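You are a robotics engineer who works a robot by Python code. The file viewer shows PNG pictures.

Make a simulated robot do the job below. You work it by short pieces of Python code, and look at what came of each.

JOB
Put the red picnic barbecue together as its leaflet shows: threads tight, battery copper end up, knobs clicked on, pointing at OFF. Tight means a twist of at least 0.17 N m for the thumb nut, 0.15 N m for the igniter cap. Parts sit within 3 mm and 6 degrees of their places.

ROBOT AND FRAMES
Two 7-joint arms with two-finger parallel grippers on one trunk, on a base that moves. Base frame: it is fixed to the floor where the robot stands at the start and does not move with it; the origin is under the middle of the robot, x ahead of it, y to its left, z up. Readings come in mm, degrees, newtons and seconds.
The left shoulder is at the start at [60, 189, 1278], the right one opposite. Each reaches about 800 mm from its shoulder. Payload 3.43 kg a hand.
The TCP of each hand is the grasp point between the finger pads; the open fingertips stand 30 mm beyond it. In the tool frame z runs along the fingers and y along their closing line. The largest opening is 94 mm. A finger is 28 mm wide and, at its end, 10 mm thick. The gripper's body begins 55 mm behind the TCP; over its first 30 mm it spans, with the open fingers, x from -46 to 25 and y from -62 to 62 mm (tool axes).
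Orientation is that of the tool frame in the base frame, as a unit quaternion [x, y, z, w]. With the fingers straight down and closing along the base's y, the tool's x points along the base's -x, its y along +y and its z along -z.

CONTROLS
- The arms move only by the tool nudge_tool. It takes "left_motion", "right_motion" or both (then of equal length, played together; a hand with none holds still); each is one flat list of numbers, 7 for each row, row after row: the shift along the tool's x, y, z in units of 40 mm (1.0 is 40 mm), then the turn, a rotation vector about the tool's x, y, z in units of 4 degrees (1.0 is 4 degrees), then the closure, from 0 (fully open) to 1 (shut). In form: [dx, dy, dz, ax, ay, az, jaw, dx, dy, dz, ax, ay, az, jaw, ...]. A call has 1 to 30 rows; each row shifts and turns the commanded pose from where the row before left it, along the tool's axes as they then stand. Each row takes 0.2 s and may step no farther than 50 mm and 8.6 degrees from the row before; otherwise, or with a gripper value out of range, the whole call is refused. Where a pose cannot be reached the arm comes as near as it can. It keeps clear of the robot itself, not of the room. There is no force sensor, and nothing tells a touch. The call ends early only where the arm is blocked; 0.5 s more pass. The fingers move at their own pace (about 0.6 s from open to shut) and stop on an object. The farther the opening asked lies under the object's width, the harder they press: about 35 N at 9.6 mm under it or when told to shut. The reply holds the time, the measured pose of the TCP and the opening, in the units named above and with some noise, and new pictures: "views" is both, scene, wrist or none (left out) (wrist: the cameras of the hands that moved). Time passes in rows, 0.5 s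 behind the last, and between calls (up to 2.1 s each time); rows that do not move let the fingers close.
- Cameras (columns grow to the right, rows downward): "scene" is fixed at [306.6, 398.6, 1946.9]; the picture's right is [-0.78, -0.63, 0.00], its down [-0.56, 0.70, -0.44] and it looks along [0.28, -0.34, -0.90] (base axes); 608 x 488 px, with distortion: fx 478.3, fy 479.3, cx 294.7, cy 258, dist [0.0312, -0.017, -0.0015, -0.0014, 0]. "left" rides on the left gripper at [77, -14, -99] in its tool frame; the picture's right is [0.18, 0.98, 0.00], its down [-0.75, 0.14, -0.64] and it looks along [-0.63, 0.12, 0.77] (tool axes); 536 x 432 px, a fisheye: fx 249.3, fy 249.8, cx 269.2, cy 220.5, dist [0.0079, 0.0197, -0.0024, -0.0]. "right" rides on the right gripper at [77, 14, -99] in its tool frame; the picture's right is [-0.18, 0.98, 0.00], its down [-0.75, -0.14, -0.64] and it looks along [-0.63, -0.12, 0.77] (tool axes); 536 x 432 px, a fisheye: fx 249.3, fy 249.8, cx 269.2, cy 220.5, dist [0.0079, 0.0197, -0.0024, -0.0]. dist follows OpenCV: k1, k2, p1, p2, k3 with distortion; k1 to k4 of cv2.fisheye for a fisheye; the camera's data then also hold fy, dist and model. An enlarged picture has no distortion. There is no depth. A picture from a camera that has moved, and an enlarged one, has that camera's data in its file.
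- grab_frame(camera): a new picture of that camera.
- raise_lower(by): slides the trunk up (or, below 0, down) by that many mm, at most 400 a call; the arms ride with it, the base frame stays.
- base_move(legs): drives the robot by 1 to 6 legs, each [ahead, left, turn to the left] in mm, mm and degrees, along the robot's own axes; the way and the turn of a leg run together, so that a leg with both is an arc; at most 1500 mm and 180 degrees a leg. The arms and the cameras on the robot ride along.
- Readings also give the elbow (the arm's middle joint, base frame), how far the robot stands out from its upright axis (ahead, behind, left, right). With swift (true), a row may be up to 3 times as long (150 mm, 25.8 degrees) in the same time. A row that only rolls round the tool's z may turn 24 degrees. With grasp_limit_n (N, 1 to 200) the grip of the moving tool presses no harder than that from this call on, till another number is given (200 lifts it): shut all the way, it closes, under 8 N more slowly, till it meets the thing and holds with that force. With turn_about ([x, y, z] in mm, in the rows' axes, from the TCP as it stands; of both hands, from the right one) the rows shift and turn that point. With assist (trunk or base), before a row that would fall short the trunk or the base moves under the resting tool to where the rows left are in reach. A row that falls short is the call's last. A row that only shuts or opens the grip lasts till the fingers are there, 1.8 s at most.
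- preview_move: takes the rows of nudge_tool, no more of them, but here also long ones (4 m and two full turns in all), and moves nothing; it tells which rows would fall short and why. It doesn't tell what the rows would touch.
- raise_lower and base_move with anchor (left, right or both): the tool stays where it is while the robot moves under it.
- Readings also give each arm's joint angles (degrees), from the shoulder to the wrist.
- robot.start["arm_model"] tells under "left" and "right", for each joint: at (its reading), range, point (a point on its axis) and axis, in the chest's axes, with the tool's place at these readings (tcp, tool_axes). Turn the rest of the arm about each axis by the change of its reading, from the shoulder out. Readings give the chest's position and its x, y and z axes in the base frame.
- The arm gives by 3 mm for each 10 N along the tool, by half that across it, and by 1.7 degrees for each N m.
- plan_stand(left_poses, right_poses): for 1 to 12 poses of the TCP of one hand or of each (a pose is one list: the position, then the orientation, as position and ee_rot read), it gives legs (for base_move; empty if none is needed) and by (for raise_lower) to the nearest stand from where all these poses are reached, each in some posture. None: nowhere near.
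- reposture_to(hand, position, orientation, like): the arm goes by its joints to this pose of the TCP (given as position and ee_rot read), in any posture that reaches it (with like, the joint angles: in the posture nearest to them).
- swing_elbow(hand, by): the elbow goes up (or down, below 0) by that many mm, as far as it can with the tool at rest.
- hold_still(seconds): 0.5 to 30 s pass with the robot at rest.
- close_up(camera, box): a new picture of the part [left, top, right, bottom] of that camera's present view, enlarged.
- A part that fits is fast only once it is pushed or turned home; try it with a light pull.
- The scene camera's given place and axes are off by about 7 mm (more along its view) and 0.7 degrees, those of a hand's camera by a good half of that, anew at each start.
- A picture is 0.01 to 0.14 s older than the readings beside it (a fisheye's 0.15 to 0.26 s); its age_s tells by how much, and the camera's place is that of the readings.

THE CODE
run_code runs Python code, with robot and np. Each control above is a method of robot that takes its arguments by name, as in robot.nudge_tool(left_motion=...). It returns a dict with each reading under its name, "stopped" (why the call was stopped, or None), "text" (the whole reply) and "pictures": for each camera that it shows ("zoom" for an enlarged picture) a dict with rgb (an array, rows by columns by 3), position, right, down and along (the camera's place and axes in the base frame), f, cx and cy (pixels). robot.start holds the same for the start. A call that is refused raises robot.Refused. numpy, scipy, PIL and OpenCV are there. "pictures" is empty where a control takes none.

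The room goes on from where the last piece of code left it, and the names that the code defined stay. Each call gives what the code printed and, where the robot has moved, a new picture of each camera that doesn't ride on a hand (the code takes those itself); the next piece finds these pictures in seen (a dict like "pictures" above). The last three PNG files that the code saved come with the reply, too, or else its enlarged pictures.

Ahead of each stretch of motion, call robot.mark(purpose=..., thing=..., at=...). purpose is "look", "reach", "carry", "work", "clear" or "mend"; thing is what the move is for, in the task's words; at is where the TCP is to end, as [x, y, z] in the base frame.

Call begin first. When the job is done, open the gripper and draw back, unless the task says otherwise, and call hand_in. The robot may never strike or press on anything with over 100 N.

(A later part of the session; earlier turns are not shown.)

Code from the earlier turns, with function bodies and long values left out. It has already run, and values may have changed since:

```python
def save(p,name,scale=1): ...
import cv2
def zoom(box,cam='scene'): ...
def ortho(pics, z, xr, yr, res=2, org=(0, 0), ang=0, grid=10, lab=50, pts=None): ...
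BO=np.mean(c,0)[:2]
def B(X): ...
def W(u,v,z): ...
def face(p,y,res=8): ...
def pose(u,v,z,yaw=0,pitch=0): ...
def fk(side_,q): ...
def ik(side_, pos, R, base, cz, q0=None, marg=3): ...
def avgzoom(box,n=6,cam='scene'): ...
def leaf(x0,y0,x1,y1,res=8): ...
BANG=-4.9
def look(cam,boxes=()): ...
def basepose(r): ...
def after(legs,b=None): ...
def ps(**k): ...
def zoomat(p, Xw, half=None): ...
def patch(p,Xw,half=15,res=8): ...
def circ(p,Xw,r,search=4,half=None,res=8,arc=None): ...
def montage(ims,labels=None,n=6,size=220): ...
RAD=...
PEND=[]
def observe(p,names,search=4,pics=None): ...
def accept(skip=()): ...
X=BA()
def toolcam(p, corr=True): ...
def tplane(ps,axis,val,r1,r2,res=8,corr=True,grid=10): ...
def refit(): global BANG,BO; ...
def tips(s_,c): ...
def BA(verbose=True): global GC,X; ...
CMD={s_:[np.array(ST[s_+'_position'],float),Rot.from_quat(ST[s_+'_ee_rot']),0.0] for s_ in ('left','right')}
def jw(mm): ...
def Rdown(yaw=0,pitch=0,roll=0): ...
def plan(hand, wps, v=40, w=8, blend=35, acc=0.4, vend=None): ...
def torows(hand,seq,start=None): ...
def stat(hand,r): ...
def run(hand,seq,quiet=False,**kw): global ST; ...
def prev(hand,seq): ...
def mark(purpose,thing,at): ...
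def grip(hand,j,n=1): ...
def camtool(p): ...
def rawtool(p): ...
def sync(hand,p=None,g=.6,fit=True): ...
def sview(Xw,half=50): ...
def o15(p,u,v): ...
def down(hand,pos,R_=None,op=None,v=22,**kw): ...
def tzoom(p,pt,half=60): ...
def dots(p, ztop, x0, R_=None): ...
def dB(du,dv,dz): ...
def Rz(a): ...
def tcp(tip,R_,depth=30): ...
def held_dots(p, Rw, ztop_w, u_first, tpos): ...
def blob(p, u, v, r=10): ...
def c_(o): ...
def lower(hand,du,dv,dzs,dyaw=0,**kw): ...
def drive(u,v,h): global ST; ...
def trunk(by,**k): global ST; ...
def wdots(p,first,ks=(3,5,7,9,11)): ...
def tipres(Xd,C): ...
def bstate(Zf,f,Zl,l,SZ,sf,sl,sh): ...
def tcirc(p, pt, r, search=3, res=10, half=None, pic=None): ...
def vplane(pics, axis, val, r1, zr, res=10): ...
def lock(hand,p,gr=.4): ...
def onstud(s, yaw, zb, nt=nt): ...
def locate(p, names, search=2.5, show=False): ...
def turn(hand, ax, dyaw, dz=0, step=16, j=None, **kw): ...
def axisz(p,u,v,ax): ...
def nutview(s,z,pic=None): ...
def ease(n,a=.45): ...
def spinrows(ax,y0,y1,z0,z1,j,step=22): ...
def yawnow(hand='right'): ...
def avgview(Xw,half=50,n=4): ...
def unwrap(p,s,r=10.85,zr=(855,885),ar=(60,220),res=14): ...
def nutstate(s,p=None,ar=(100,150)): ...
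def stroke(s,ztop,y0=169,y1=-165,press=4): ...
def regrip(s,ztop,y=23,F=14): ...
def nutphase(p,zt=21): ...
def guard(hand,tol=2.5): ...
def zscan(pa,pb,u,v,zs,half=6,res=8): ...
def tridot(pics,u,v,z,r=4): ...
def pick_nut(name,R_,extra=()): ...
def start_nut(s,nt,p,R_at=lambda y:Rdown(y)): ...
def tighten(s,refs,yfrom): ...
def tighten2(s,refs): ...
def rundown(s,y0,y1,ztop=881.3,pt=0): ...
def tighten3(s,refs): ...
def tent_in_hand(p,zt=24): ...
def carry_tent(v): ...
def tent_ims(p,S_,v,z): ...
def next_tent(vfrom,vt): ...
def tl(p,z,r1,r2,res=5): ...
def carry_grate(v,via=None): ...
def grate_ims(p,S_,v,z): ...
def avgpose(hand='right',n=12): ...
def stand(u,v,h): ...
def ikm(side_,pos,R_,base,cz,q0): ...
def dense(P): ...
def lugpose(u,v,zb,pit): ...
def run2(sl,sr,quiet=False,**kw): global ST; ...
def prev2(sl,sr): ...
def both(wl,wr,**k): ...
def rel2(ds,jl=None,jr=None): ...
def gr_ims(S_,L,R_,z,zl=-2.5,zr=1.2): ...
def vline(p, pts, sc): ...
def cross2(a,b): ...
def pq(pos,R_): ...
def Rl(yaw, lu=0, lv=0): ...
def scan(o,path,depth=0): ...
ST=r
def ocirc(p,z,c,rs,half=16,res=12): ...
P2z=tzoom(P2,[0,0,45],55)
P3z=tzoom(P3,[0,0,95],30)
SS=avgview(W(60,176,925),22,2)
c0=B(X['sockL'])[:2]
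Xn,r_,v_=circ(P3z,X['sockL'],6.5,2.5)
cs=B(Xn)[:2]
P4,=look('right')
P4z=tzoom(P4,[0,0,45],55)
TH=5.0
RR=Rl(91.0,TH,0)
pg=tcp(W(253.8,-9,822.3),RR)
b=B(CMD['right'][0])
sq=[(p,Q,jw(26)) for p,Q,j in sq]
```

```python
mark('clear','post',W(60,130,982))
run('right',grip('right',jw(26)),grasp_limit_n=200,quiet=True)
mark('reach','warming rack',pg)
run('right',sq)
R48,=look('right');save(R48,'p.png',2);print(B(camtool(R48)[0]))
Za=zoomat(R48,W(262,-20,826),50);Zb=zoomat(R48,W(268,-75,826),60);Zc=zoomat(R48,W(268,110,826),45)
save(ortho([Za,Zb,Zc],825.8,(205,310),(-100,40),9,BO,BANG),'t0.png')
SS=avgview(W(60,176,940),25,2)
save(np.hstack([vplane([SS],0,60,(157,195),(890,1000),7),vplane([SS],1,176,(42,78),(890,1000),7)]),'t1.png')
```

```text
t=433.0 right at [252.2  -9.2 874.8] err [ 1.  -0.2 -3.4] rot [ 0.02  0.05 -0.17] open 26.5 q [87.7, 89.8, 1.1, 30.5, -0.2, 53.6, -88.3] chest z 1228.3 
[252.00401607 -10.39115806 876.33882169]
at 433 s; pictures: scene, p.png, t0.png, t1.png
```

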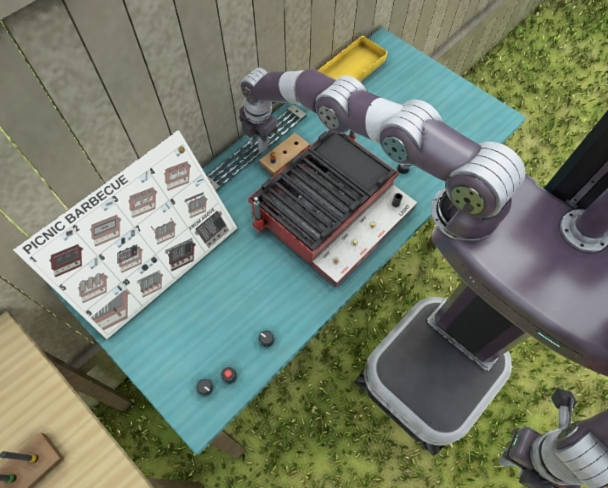

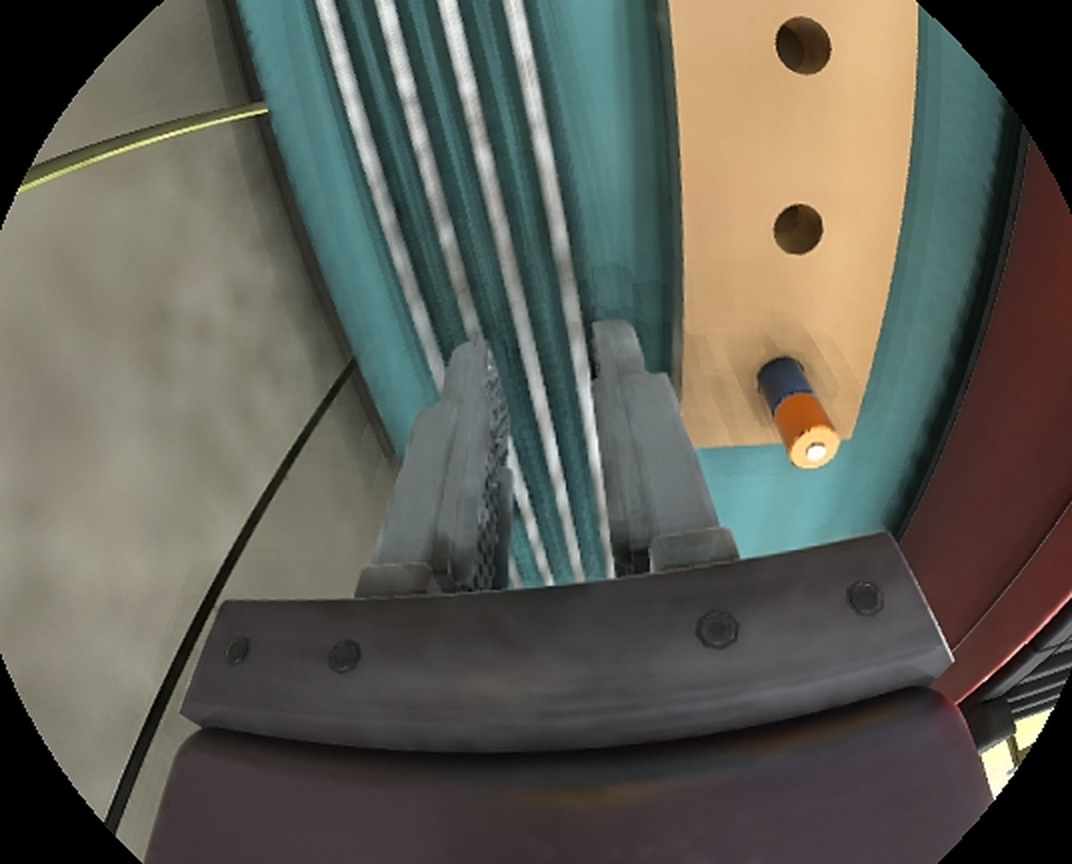

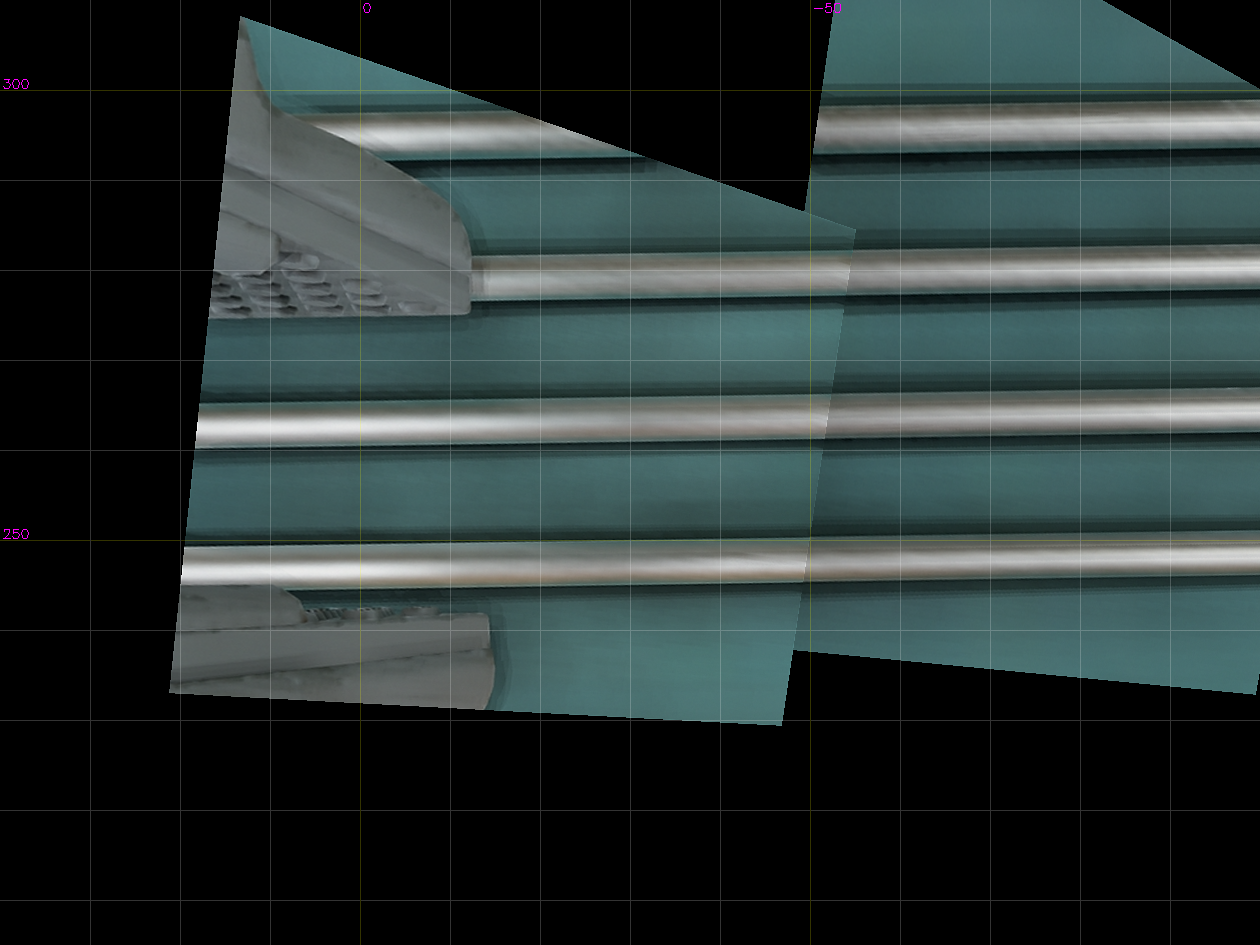

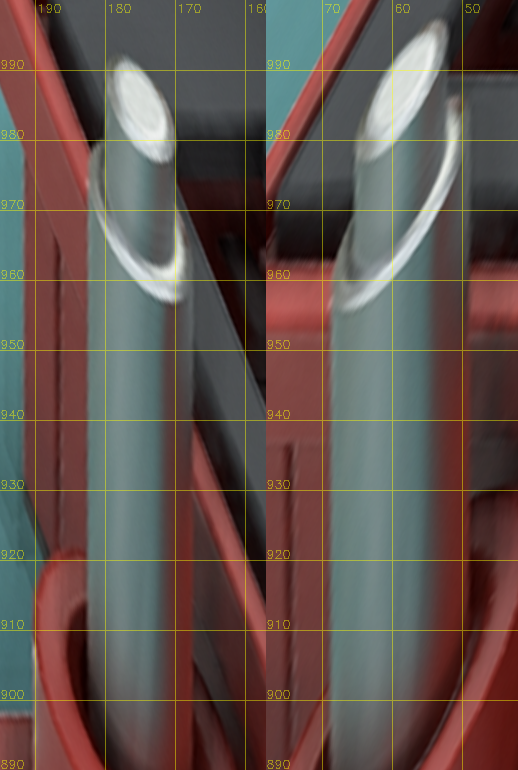

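```python
lock('right',R48,.3)
RR=Rl(90.9,TH,0);pg=tcp(W(253.8,-8.8,822.0),RR)
d=pg-CMD['right'][0];print(B(pg),B(pg)-B(CMD['right'][0]))
sq=[(pg+[0,0,z],RR,CMD['right'][2]) for z in (19,12,6,2.5,0)]
r=prev('right',sq);assert 'every row is in reach' in r['text']
run('right',sq)
K0,=look('right');print(B(camtool(K0)[0]));K0z=tzoom(K0,[10,0,26],40);save(K0z,'p.png',1.8)
```

```text
lock [ 0.7  -1.46 -1.85] [ 0.01  0.05 -0.05]
[251.18532772  -8.8        851.88584094] [ -0.81868835   1.59115806 -24.45298074]
5 rows: every row is in reach
t=434.3 right at [250.2  -8.2 852.4] err [-0.9  0.6  0.5] rot [ 0.02  0.21 -0.07] open 26.5 q [87.4, 98.0, -3.1, 24.3, -0.2, 56.0, -88.1] chest z 1228.4 
[250.38735983  -6.5943382  851.97892953]
at 434 s; pictures: scene, p.png
```

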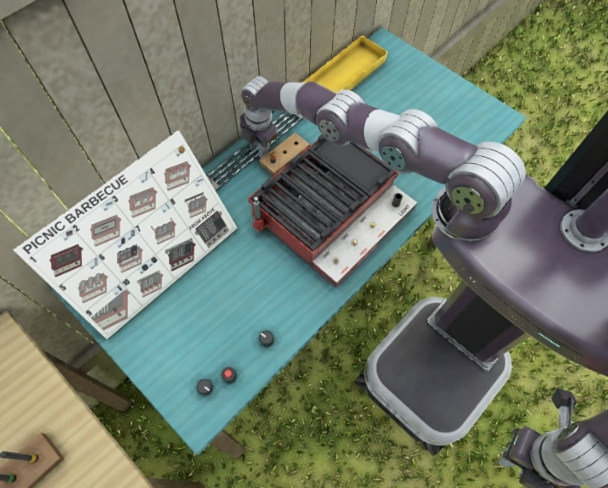

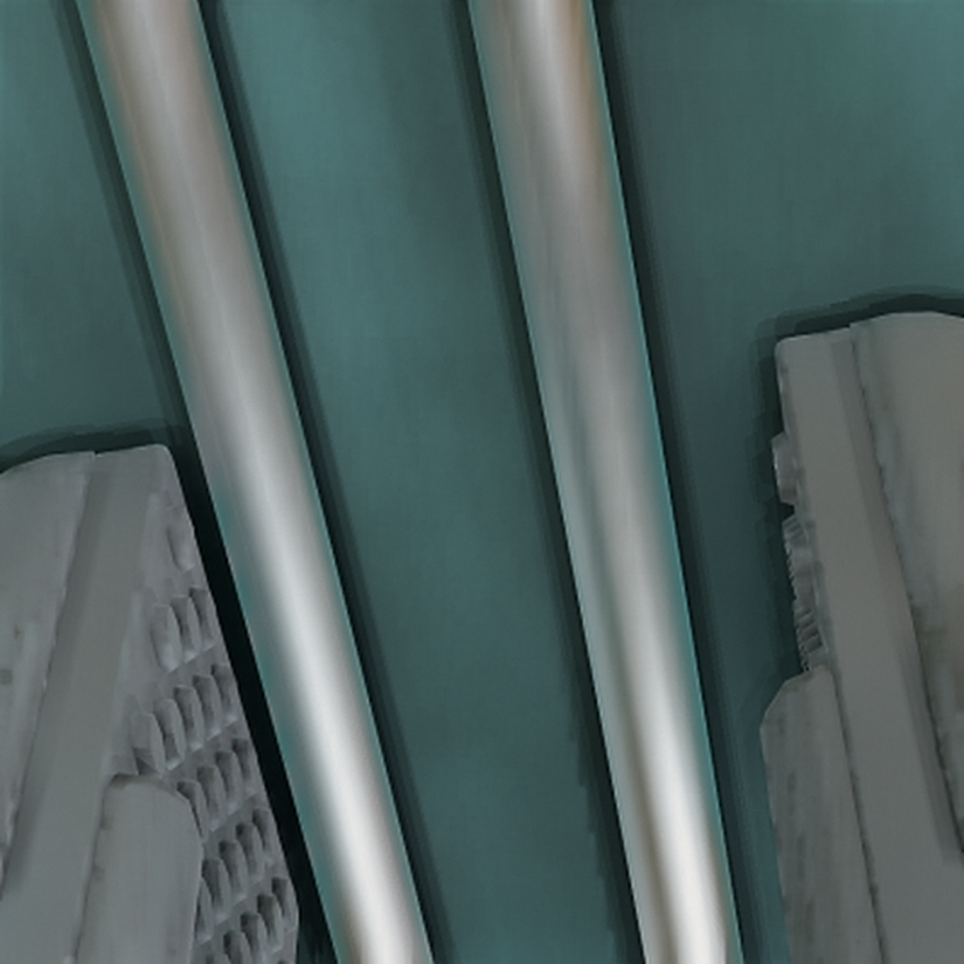

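```python
def rodfit(p,z,vs,u0s,half=4.5):
    # centres of bright rods in a rectified strip
    out=[]
    for u0 in u0s:
        Z=zoomat(p,W(u0,np.mean(vs),z),45)
        im=ortho([Z],z,(u0-half,u0+half),vs,20,BO,BANG,grid=0).astype(float)
        g=im[...,0].mean(1);g=cv2.GaussianBlur(g.reshape(-1,1),(1,7),1.5).ravel()
        s=im.sum(2).mean(1);s=cv2.GaussianBlur(s.reshape(-1,1),(1,7),1.5).ravel();ds=np.gradient(s)
        n=len(s);best=max(((ds[i]-ds[j],i,j) for i in range(2,n//2) for j in range(i+92,min(i+116,n-2))))
        out.append((round(u0+half-(best[1]+best[2]+1)/40,2),(best[2]-best[1])/20))
    return out
for nm,p_ in (('K0',K0),):
    print(nm,rodfit(p_,825.8,(-70,-55),[247.3,263.3,279.3,295.3]))
Zb=zoomat(K0,W(268,-50,826),90);save(ortho([Zb],825.8,(228,305),(-80,0),12,BO,BANG),'t0.png')
RAD['batt']=2.3;X['hole1']=W(185.9,-44.6,846);RAD['hole1']=6.7
a,la=observe(K0,['hole1'],4);PEND.clear();print(la)
```

```text
K0 [(247.48, 4.9), (263.07, 4.9), (278.7, 5.15), (294.25, 5.55)]
['0 hole1 1.5,-1.2 r6.5']
at 434 s; pictures: t0.png
```

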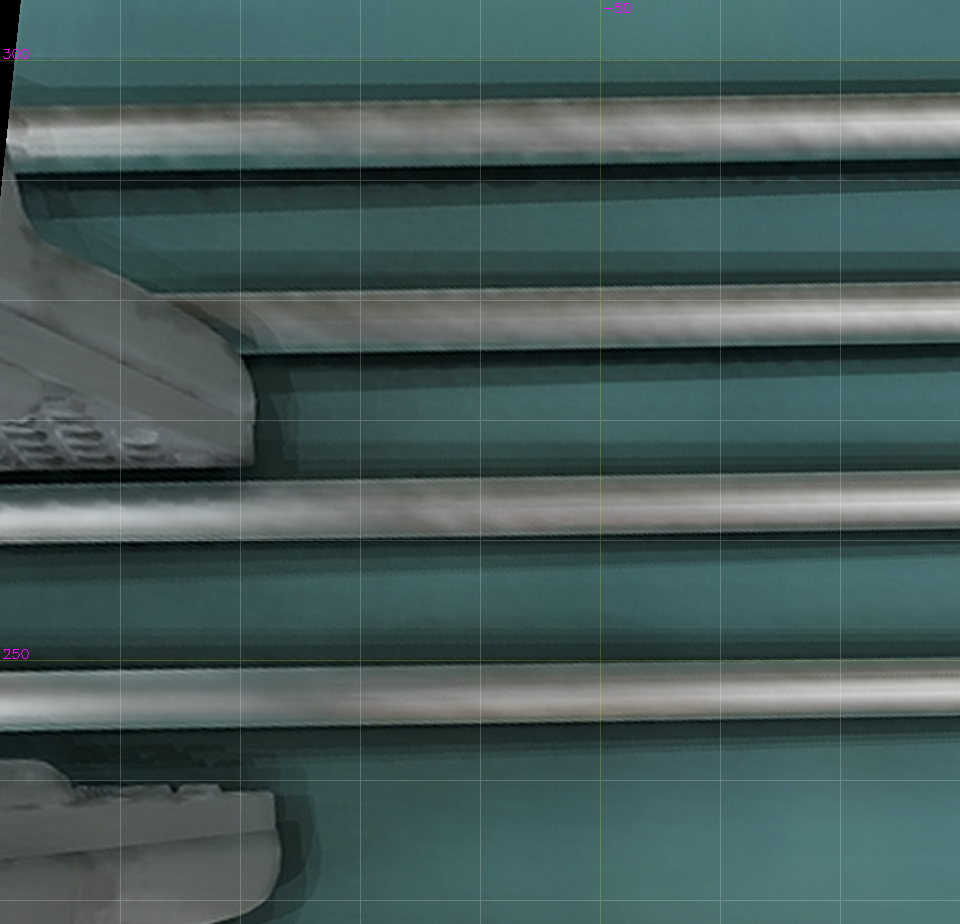

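```python
trunk(-3)
K1,=look('right');print(B(camtool(K1)[0]),rodfit(K1,825.8,(-70,-55),[247.8,263.5,279.3,295.3]))
K1z=tzoom(K1,[10,0,26],40);save(np.hstack([K0z['rgb'],K1z['rgb']]),'p.png',1)
a,la=observe(K1,['hole1'],4);PEND.clear();print(la)
```

```text
trunk 435.1 None [171.5, -241.9, 1224.5]
t=435.1 right at [250.2  -8.3 852.3] err [-0.9  0.5  3.4] rot [ 0.02  0.21 -0.07] open 26.4 q [87.5, 97.0, -4.2, 27.3, -0.1, 55.1, -88.2] chest z 1224.5 
[250.40545768  -6.65724458 851.88740629] [(247.9, 4.95), (263.68, 4.9), (279.43, 5.2), (295.18, 5.6)]
['0 hole1 0.9,-0.8 r6.6']
at 435 s; pictures: scene, p.png
```

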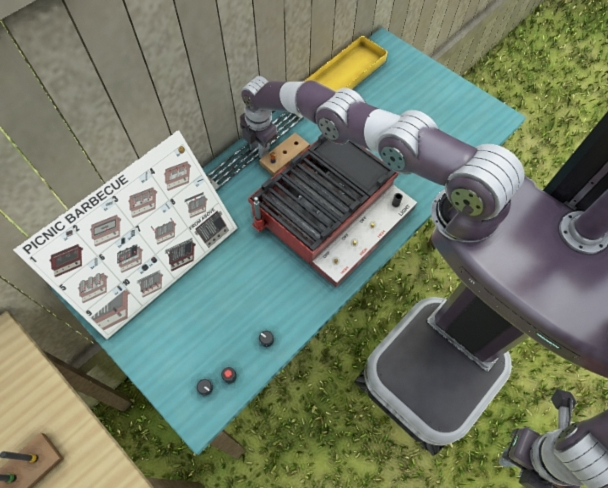

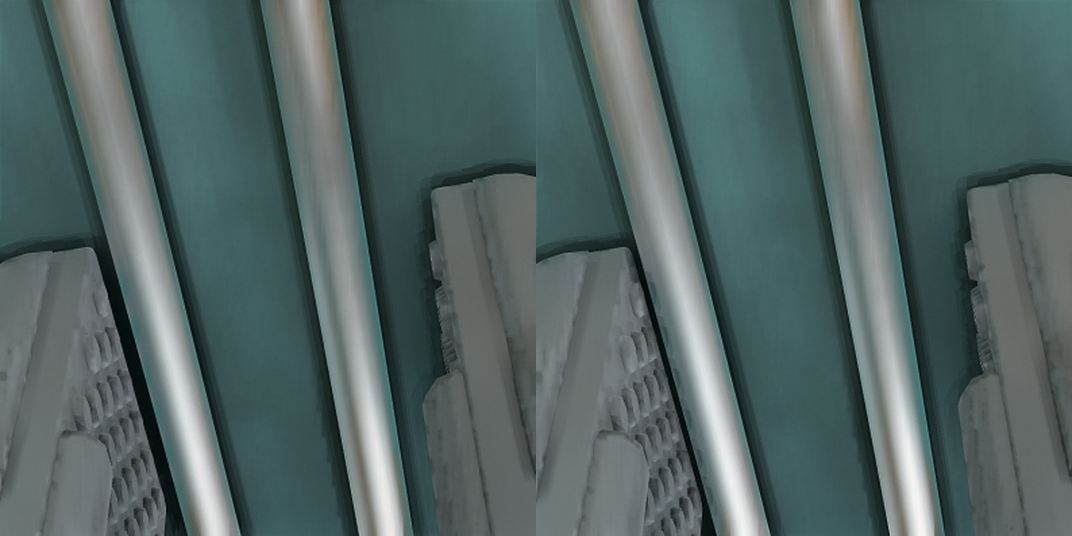

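```python
lower('right',0,0,[-1.5],quiet=True)
run('right',grip('right',1),grasp_limit_n=17)
assert 18.5<ST['right_opening']<22.5
K2,=look('right');K2z=tzoom(K2,[10,0,26],40);print(B(camtool(K2)[0]),rodfit(K2,825.8,(-70,-55),[247,263,279,295]))
mark('carry','warming rack',W(41,0,1001))
lower('right',0,0,[-2,-5,-10,-14])
K3,=look('right');K3z=tzoom(K3,[10,0,26],40);tp=B(camtool(K3)[0]);print(tp,rodfit(K3,tp[2]-26.1,(-70,-55),[247,263,279,295]))
save(np.hstack([K2z['rgb'],K3z['rgb']]),'p.png',1);save(np.hstack([K2['rgb'],K3['rgb']]),'t1.png',1)
SR1=avgview(W(272,-150,835),25,2);SR2=avgview(W(268,120,835),25,2)
save(np.hstack([ortho([SR2],837,(235,305),(90,175),6,BO,BANG),ortho([SR1],837,(235,305),(-205,-120),6,BO,BANG)]),'t0.png')
```

```text
t=436.4 right at [249.8  -8.4 852.1] err [-1.4  0.4  1.7] rot [ 0.02  0.21 -0.07] open 20.7 q [87.4, 96.3, -3.6, 28.0, -0.3, 54.6, -88.0] chest z 1224.5 
[249.89118938  -6.85885512 851.68072817] [(245.0, 4.75), (260.93, 4.6), (276.93, 4.6), (292.93, 4.6)]
t=437.6 right at [251.8  -8.7 864.9] err [0.6 0.1 0.5] rot [-0.23  0.14 -0.08] open 20.4 q [87.4, 91.4, -1.3, 32.2, -0.4, 52.7, -87.9] chest z 1224.3 
[252.06073412  -6.57665297 864.3818273 ] [(247.25, 4.95), (263.05, 4.95), (278.9, 5.15), (294.73, 5.6)]
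at 438 s; pictures: scene, p.png, t1.png, t0.png
```

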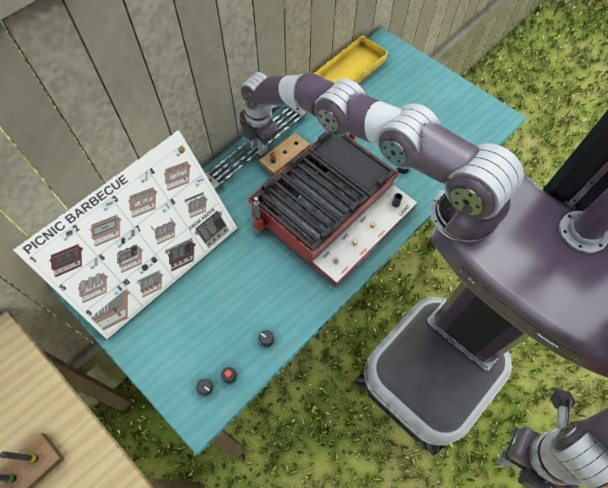

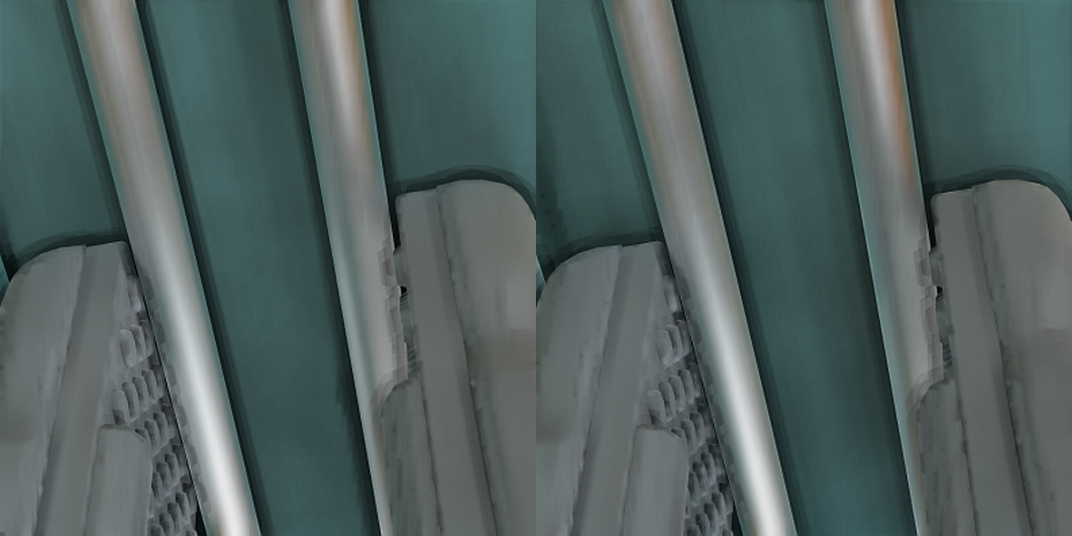

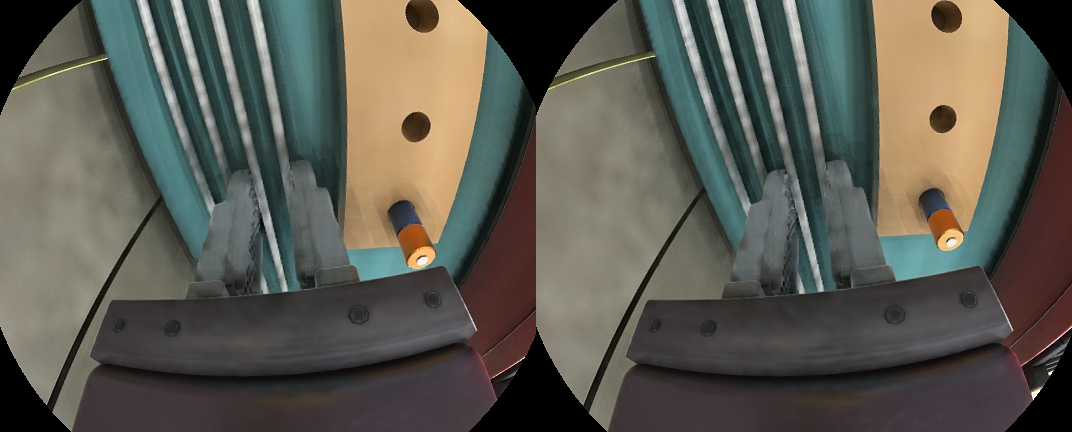

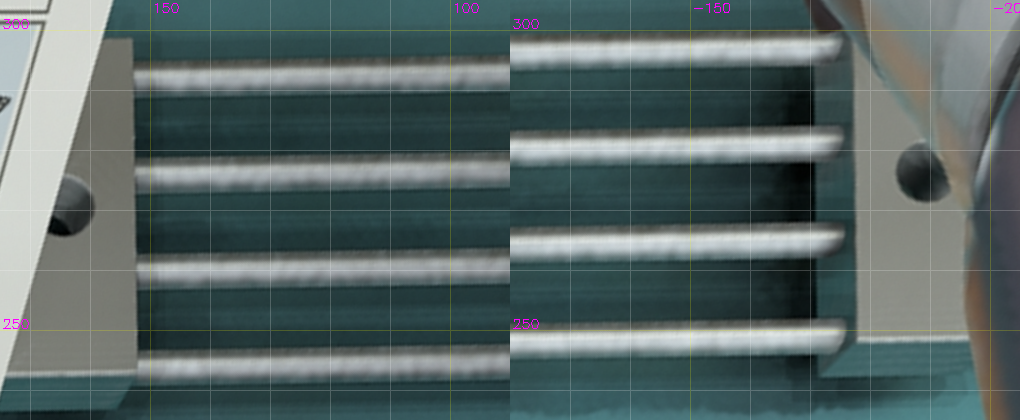

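```python
RP=Rl(90.0,TH,0)
sq=plan('right',[(W(249,-8.8,925),None,None),(W(170,-5,1012),None,None),(W(100,-1,1033),RP,None),(W(41.4,.7,1033),None,None),(W(41.4,.7,1023),None,None)],blend=[20,25,20,5],v=26,acc=.25,vend=.2)
print(np.array([B(s[0]) for s in sq]).round(0))
r=prev('right',sq+[(W(41.4,.7,1000),RP,1)]);assert 'every row is in reach' in r['text']
run('right',sq);assert 18.5<ST['right_opening']<22.5
K4,=look('right');K4z=tzoom(K4,[10,0,26],40);tp=B(camtool(K4)[0]);print(tp)
SL_=avgview(W(60,176,990),20,3);SR_=avgview(W(60,-176,990),20,3)
save(np.hstack([SL_['rgb'],SR_['rgb']]),'t0.png',1);save(K4,'p.png',2);save(np.hstack([K3z['rgb'],K4z['rgb']]),'t1.png',1)
```

```text
[[ 2.510e+02 -9.000e+00  8.710e+02]
 [ 2.510e+02 -9.000e+00  8.830e+02]
 [ 2.500e+02 -9.000e+00  9.020e+02]
 [ 2.450e+02 -9.000e+00  9.270e+02]
 [ 2.290e+02 -8.000e+00  9.470e+02]
 [ 2.120e+02 -7.000e+00  9.650e+02]
 [ 1.950e+02 -6.000e+00  9.840e+02]
 [ 1.780e+02 -5.000e+00  1.002e+03]
 [ 1.570e+02 -4.000e+00  1.015e+03]
 [ 1.330e+02 -3.000e+00  1.023e+03]
 [ 1.090e+02 -2.000e+00  1.030e+03]
 [ 8.400e+01 -1.000e+00  1.033e+03]
 [ 6.300e+01  0.000e+00  1.033e+03]
 [ 4.800e+01  0.000e+00  1.033e+03]
 [ 4.100e+01  1.000e+00  1.028e+03]
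 [ 4.100e+01  1.000e+00  1.023e+03]]
17 rows: every row is in reach
t=441.4 right at [4.1700e+01 6.0000e-01 1.0222e+03] err [ 0.3 -0.1 -0.8] rot [-0.26  0.14 -0.15] open 20.4 q [84.3, 21.9, 26.3, 104.6, -1.8, 22.2, -82.3] chest z 1224.8 
[  41.00438937    1.23695026 1021.66529475]
at 441 s; pictures: scene, t0.png, p.png, t1.png
```

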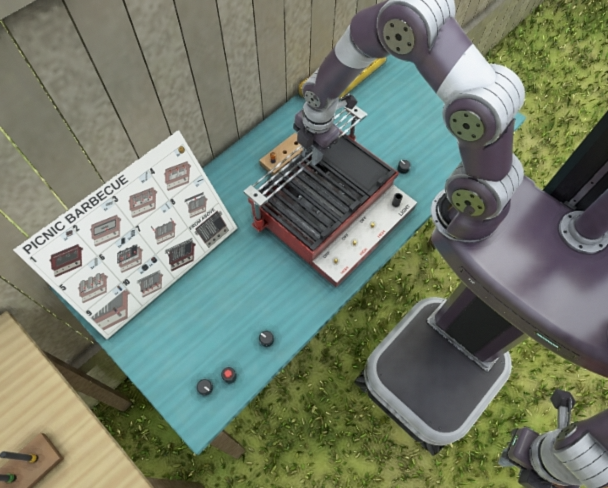

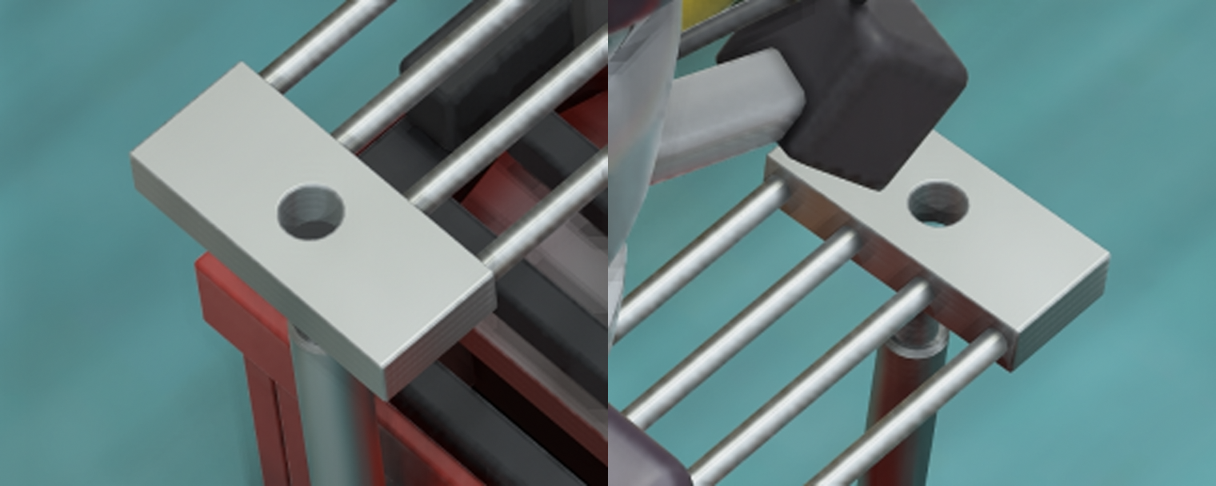

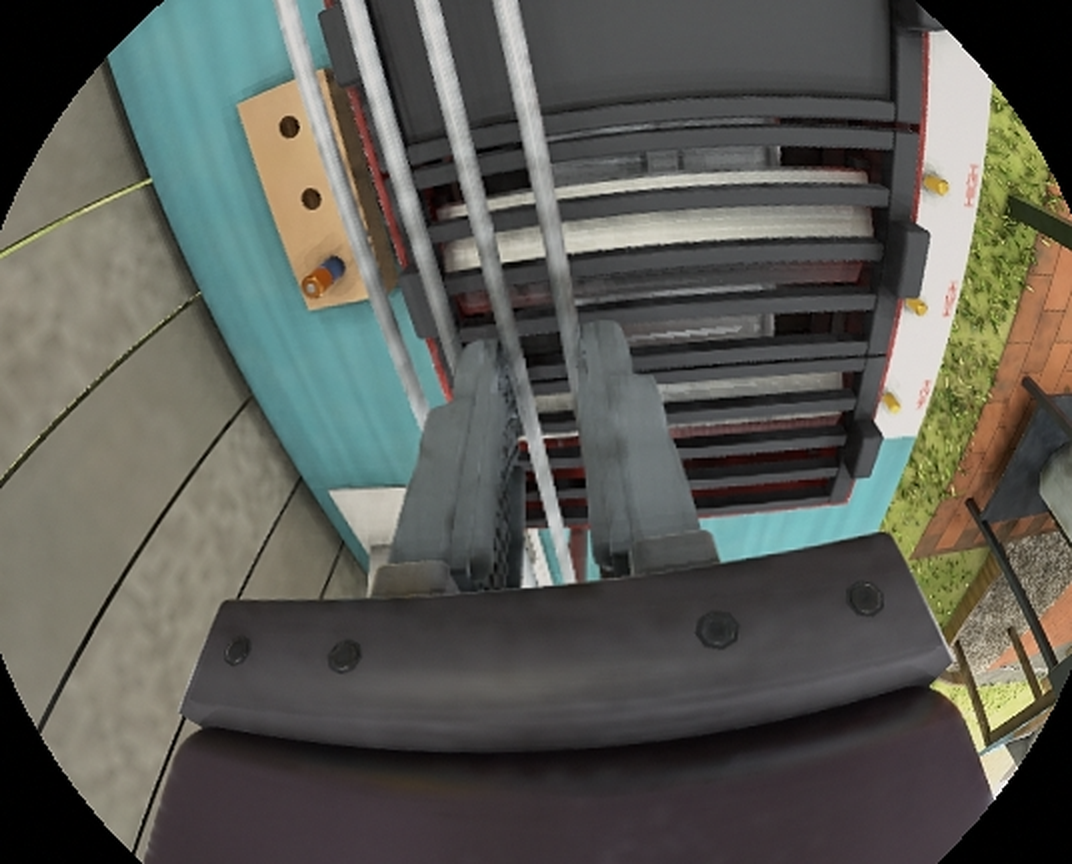

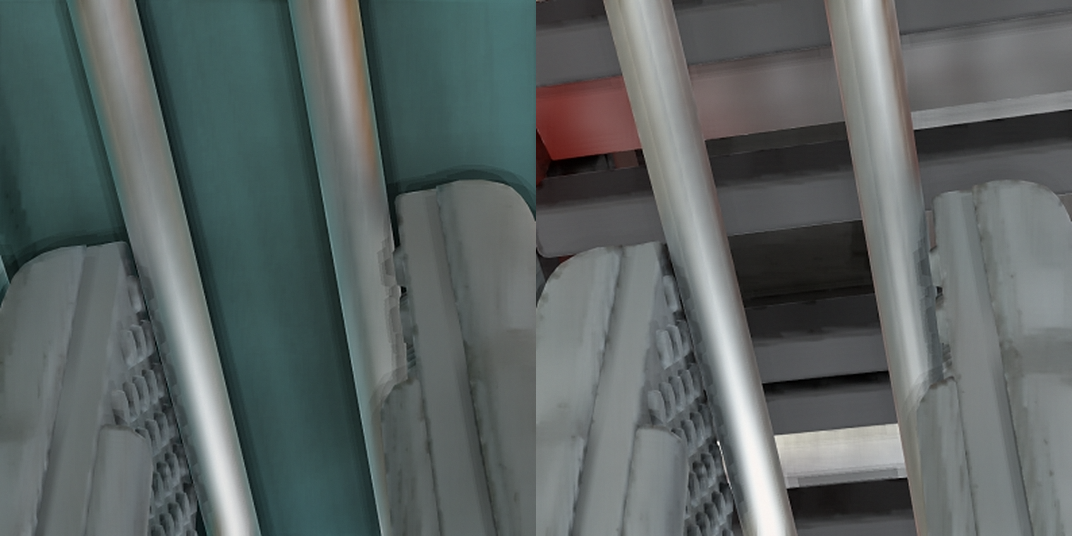

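```python
def rackmeas(zt):
    ims=[];out=[]
    for S__,v in ((SL_,176),(SR_,-176)):
        Xn,r_,im=circ(S__,W(60,v,zt),4.9,4);ims.append(im);out.append(B(Xn));print('hole',B(Xn).round(2),round(r_,2))
    return ims,out
ims,H=rackmeas(1000.3);print('span',np.linalg.norm(H[0]-H[1]).round(2))
tp_,tR_=locate(K4,['stem2','stem3','hole1','hole2'],2.5,False)
rf=rodfit(K4,B(tp_)[2]-27.3,(-65,-50),[36,52,68,84]);print(rf,np.mean([x[0] for x in rf]))
row1=np.hstack([ocirc(S__,1000.3,h[:2],[4.9],14,11) for S__,h in zip((SL_,SR_),H)]+[ocirc(SS,985.5,(60,176),[3,4],14,11)])
row2=np.hstack([ocirc(SL_,969,(60,176),[6],14,11),ocirc(SR_,969,(60,-176),[6],14,11),ocirc(SS,969,(60,176),[6],14,11)])
save(np.vstack([row1,row2]),'t0.png')
```

```text
hole [  59.4  175.3 1000.3] 4.98
hole [  58.97 -176.21 1000.3 ] 4.97
span 351.51
located [  40.88    2.68 1023.57] cmd [4.140e+01 7.000e-01 1.023e+03] res [0.1  0.12 0.09 0.06] ['r3.3', 'r3.3', 'r6.7', 'r6.7']
[(35.83, 4.6), (51.58, 5.0), (67.58, 5.2), (82.55, 5.65)] 59.385000000000005
at 441 s; pictures: t0.png
```

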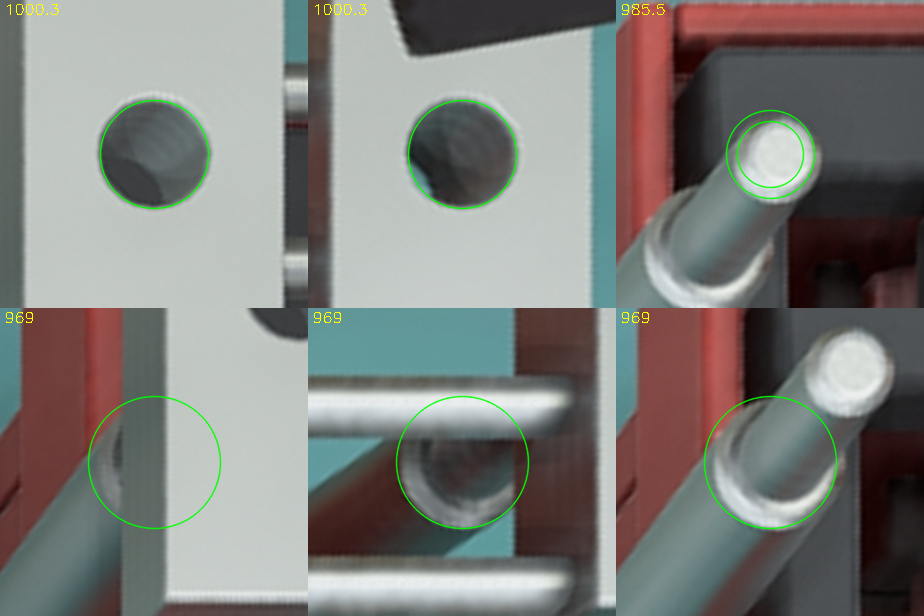

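```python
mark('work','warming rack',CMD['right'][0]+dB(.7,0,-22))
lower('right',.7,0,[1.5,4,7,10,13])
SL_=avgview(W(60,176,980),20,2);SR_=avgview(W(60,-176,980),20,2)
ims,H=rackmeas(987.3)
save(np.hstack([SL_['rgb'],SR_['rgb']]),'t0.png',1)
```

```text
t=442.8 right at [  41.3    2.3 1008.6] err [-0.8  1.6 -1.4] rot [-0.19  0.06 -0.07] open 20.4 q [84.3, 23.6, 27.1, 103.9, -1.9, 20.4, -82.3] chest z 1224.8 
hole [ 60.06 175.89 987.3 ] 4.96
hole [  59.42 -175.75  987.3 ] 4.98
at 443 s; pictures: scene, t0.png
```

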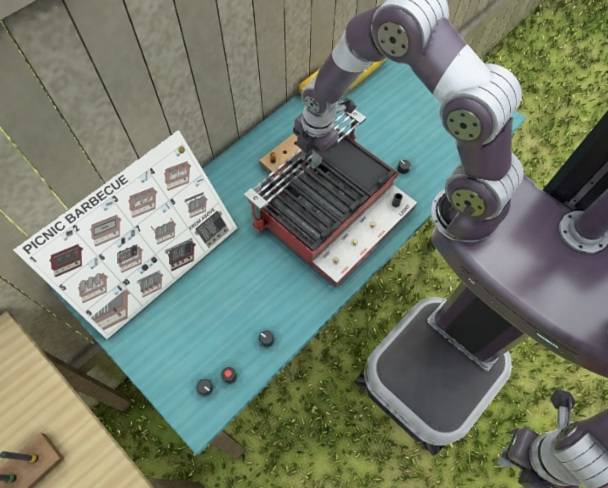

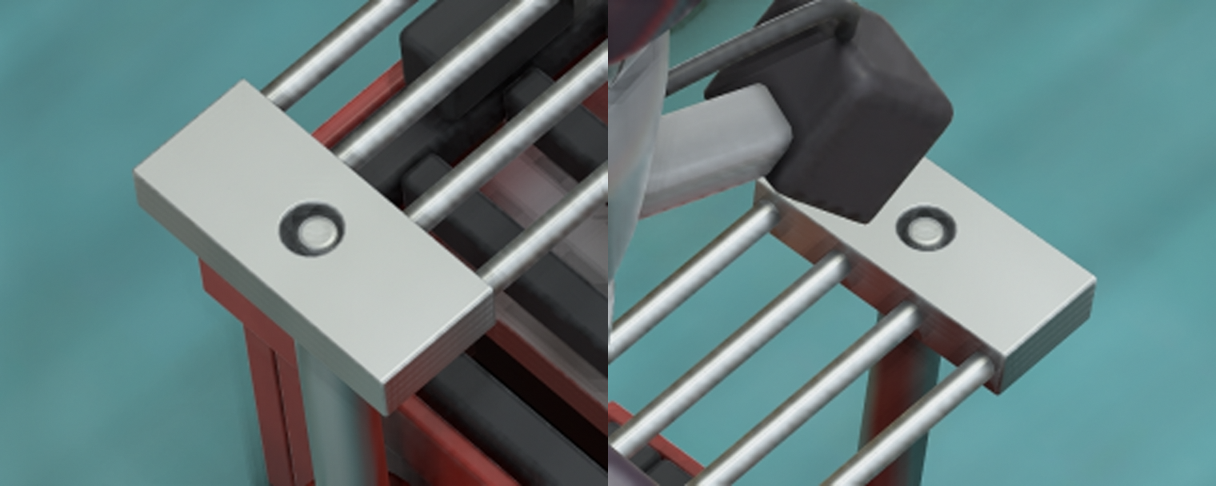

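```python
lower('right',0,0,[3,6,8,9.2])
SL_=avgview(W(60,176,980),20,2);SR_=avgview(W(60,-176,980),20,2)
ims,H=rackmeas(979.5)
save(np.hstack([SL_['rgb'],SR_['rgb']]),'t0.png',1)
j=jw(30)
base_=[(W(41,0,1040),Rdown(90),j),(W(186,1.5,960),Rdown(90),j),(W(186,1.5,893),Rdown(90),j),(W(186,1.5,1070),Rdown(90),j),(W(-50,-60,1070),Rdown(90),j)]
for nm,s in dict(ign90=[(W(-152,-115,985),Rdown(90),j),(W(-152,-115,930),Rdown(90),j)],
   st3=[(W(-152,-20,960),Rdown(90),j),(W(-152,-20,895),Rdown(90),j)],st3_180=[(W(-100,-20,1000),Rdown(135),j),(W(-152,-20,960),Rdown(165),j),(W(-152,-20,895),Rdown(165),j)],st3_0=[(W(-152,-20,960),Rdown(0),j),(W(-152,-20,895),Rdown(0),j)],
   st1=[(W(-152,120,960),Rdown(90),j),(W(-152,120,895),Rdown(90),j)],kR=[(W(-83,-248,960),Rdown(90),j),(W(-83,-248,853),Rdown(90),j)],
   cap=[(W(-160,487,960),Rdown(90),j),(W(-160,487,853),Rdown(90),j)]).items():
    print(nm,end=' ');prev('right',base_+s)
```

```text
t=443.9 right at [  42.4    2.  1003.5] err [0.3 1.3 2.7] rot [-0.03 -0.11 -0.06] open 20.4 q [84.3, 24.6, 27.6, 103.4, -2.1, 19.2, -82.1] chest z 1224.9 
hole [ 60.89 175.67 979.5 ] 5.2
hole [  60.14 -176.1   979.5 ] 5.15
ign90 7 rows: every row is in reach
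st3 7 rows: every row is in reach
st3_180 8 rows: every row is in reach
st3_0 7 rows: every row is in reach
st1 7 rows: every row is in reach
kR 7 rows: right hand would fall short: row 6, 7 (row 6: joint 1 at its end (1 is at the shoulder); short by 9.0 mm and 0.0 degrees; no clear posture reaches the last pose from here; it does with the base 0.0 mm ahead and 100.0 to the left; it does with the tool turned by [-15.0, 1.0, 0.0] degrees about the base axes; with assist the robot looks for a place from which the rows are in reach)
cap 7 rows: every row is in reach
at 444 s; pictures: scene, t0.png
```

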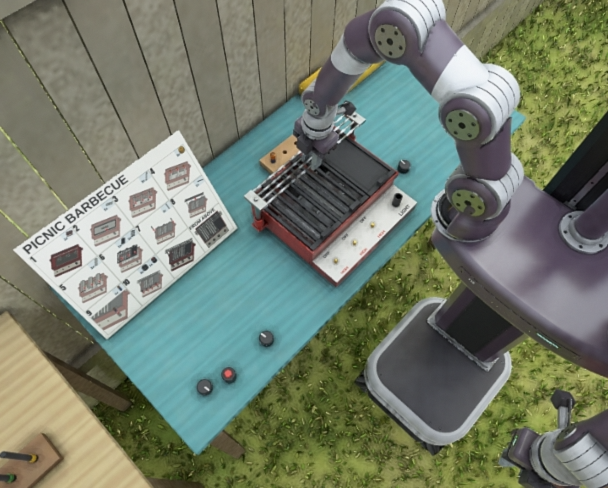

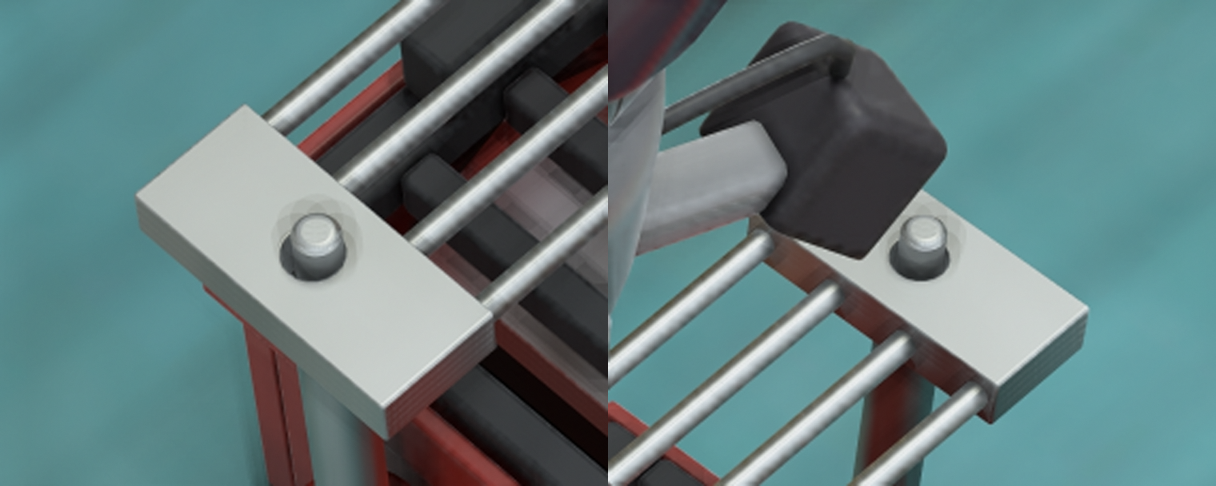

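```python
z1=zoom([135,185,245,275],'scene');z2=zoom([95,235,195,320],'scene')
save(np.hstack([z1['rgb'],z2['rgb']]),'t0.png',1.1)
SI=avgview(W(-152,-115,885),18,2);SBt=avgview(W(186,1.5,860),18,2)
save(np.hstack([SI['rgb'],SBt['rgb']]),'t1.png',1)
Zb=zoomat(K4,W(186,1.5,860),25);save(Zb,'p.png',1)
```

```text
at 444 s; pictures: t0.png, t1.png, p.png
```

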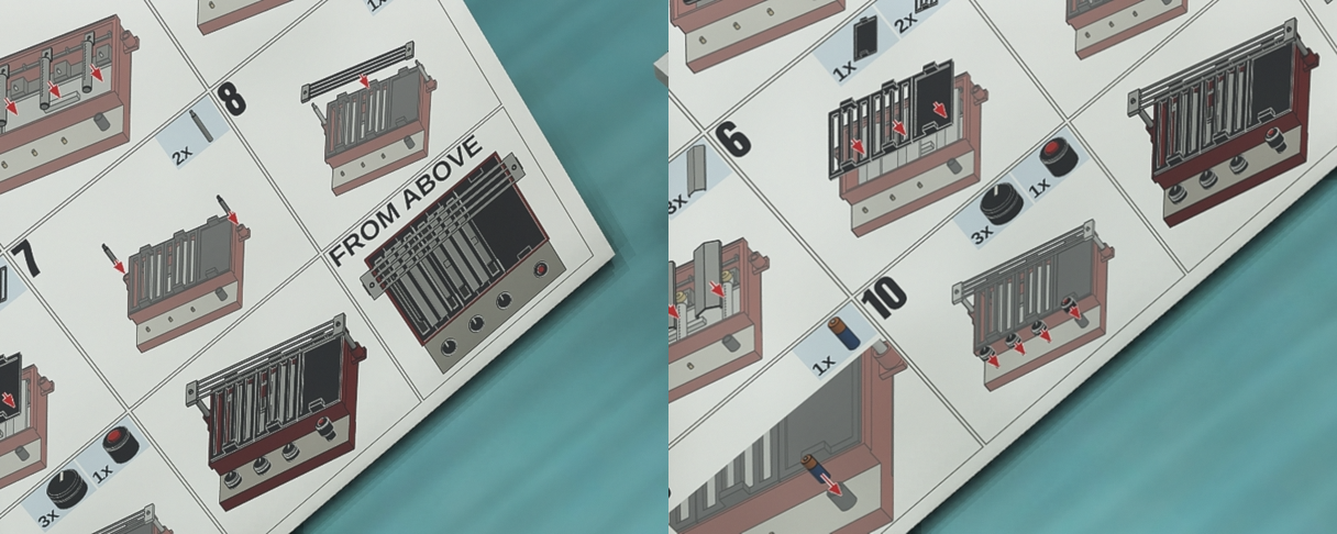

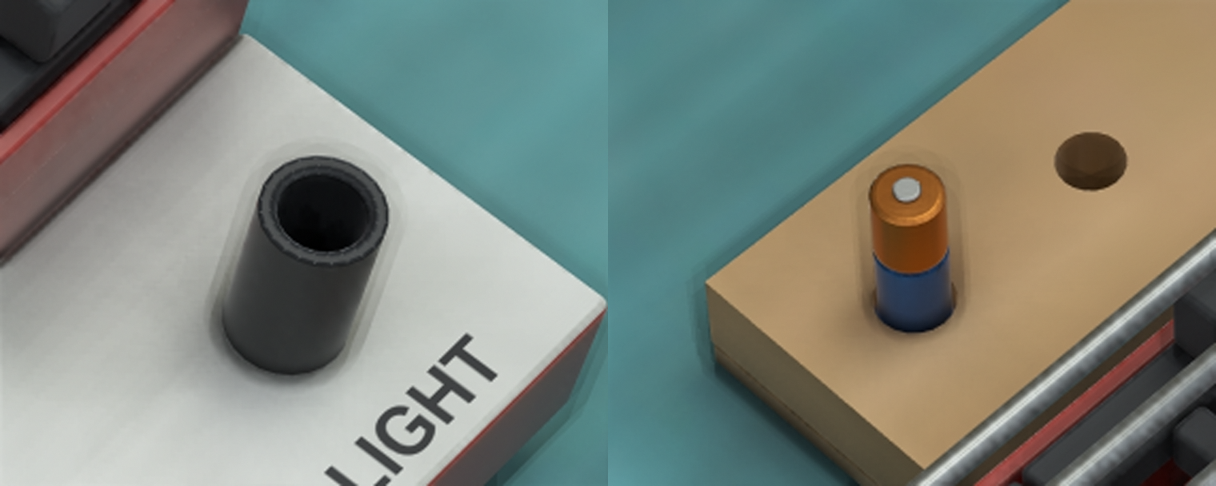

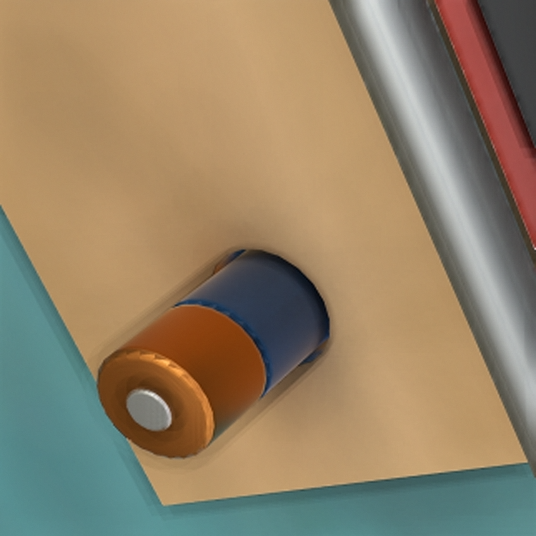

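```python
mark('clear','warming rack',CMD['right'][0]+[0,0,25])
p0,R0_,_=CMD['right']
run('right',[(p0+dB(-.6,0,.5),R0_,jw(24.2)),(p0+dB(-1,0,1),R0_,jw(24.2))],grasp_limit_n=200)
mark('reach','battery',W(186.8,1,893))
sq=plan('right',[(p0+dB(-2.5,0,30),None,None),(W(175,1,1025),Rdown(90),jw(28)),(W(186.8,1,960),None,None),(W(186.8,1,918),None,None)],blend=[10,30,15],v=38,acc=.25,vend=.25)
print(np.array([[*B(s[0]),s[2]*100] for s in sq]).round(0))
r=prev('right',sq);assert 'every row is in reach' in r['text']
run('right',sq)
R49,=look('right');save(R49,'p.png',2)
X['batt']=W(186.8,.8,876);RAD['batt']=2.4
tp,tR=locate(R49,['hole1','hole2','batt'],3.5,True)
SL_=avgview(W(60,176,980),20,2);SR_=avgview(W(60,-176,980),20,2)
save(np.hstack([SL_['rgb'],SR_['rgb']]),'t0.png',1)
```

```text
t=444.8 right at [  40.9    2.8 1000.7] err [-0.2  2.1 -1.1] rot [-0.03 -0.11 -0.06] open 24.4 q [84.2, 24.3, 27.8, 103.8, -2.1, 18.8, -82.0] chest z 1224.8 
[[4.100e+01 1.000e+00 1.011e+03 7.400e+01]
 [4.300e+01 1.000e+00 1.029e+03 7.400e+01]
 [7.000e+01 1.000e+00 1.029e+03 7.300e+01]
 [1.070e+02 1.000e+00 1.028e+03 7.200e+01]
 [1.450e+02 1.000e+00 1.026e+03 7.100e+01]
 [1.760e+02 1.000e+00 1.009e+03 7.000e+01]
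 [1.840e+02 1.000e+00 9.740e+02 7.000e+01]
 [1.870e+02 1.000e+00 9.460e+02 7.000e+01]
 [1.870e+02 1.000e+00 9.270e+02 7.000e+01]
 [1.870e+02 1.000e+00 9.180e+02 7.000e+01]]
10 rows: every row is in reach
t=447.2 right at [187.1   1.9 916.5] err [ 0.3  0.9 -1.5] rot [ 0.24 -0.09 -0.06] open 27.7 q [86.2, 64.4, 12.9, 59.1, 0.3, 43.5, -86.2] chest z 1224.8 
located [185.66   2.86 919.97] cmd [186.8   1.  918. ] res [0.21 0.15 0.18] ['r6.6', 'r6.6', 'r2.4']
at 447 s; pictures: scene, p.png, loc.png, t0.png
```

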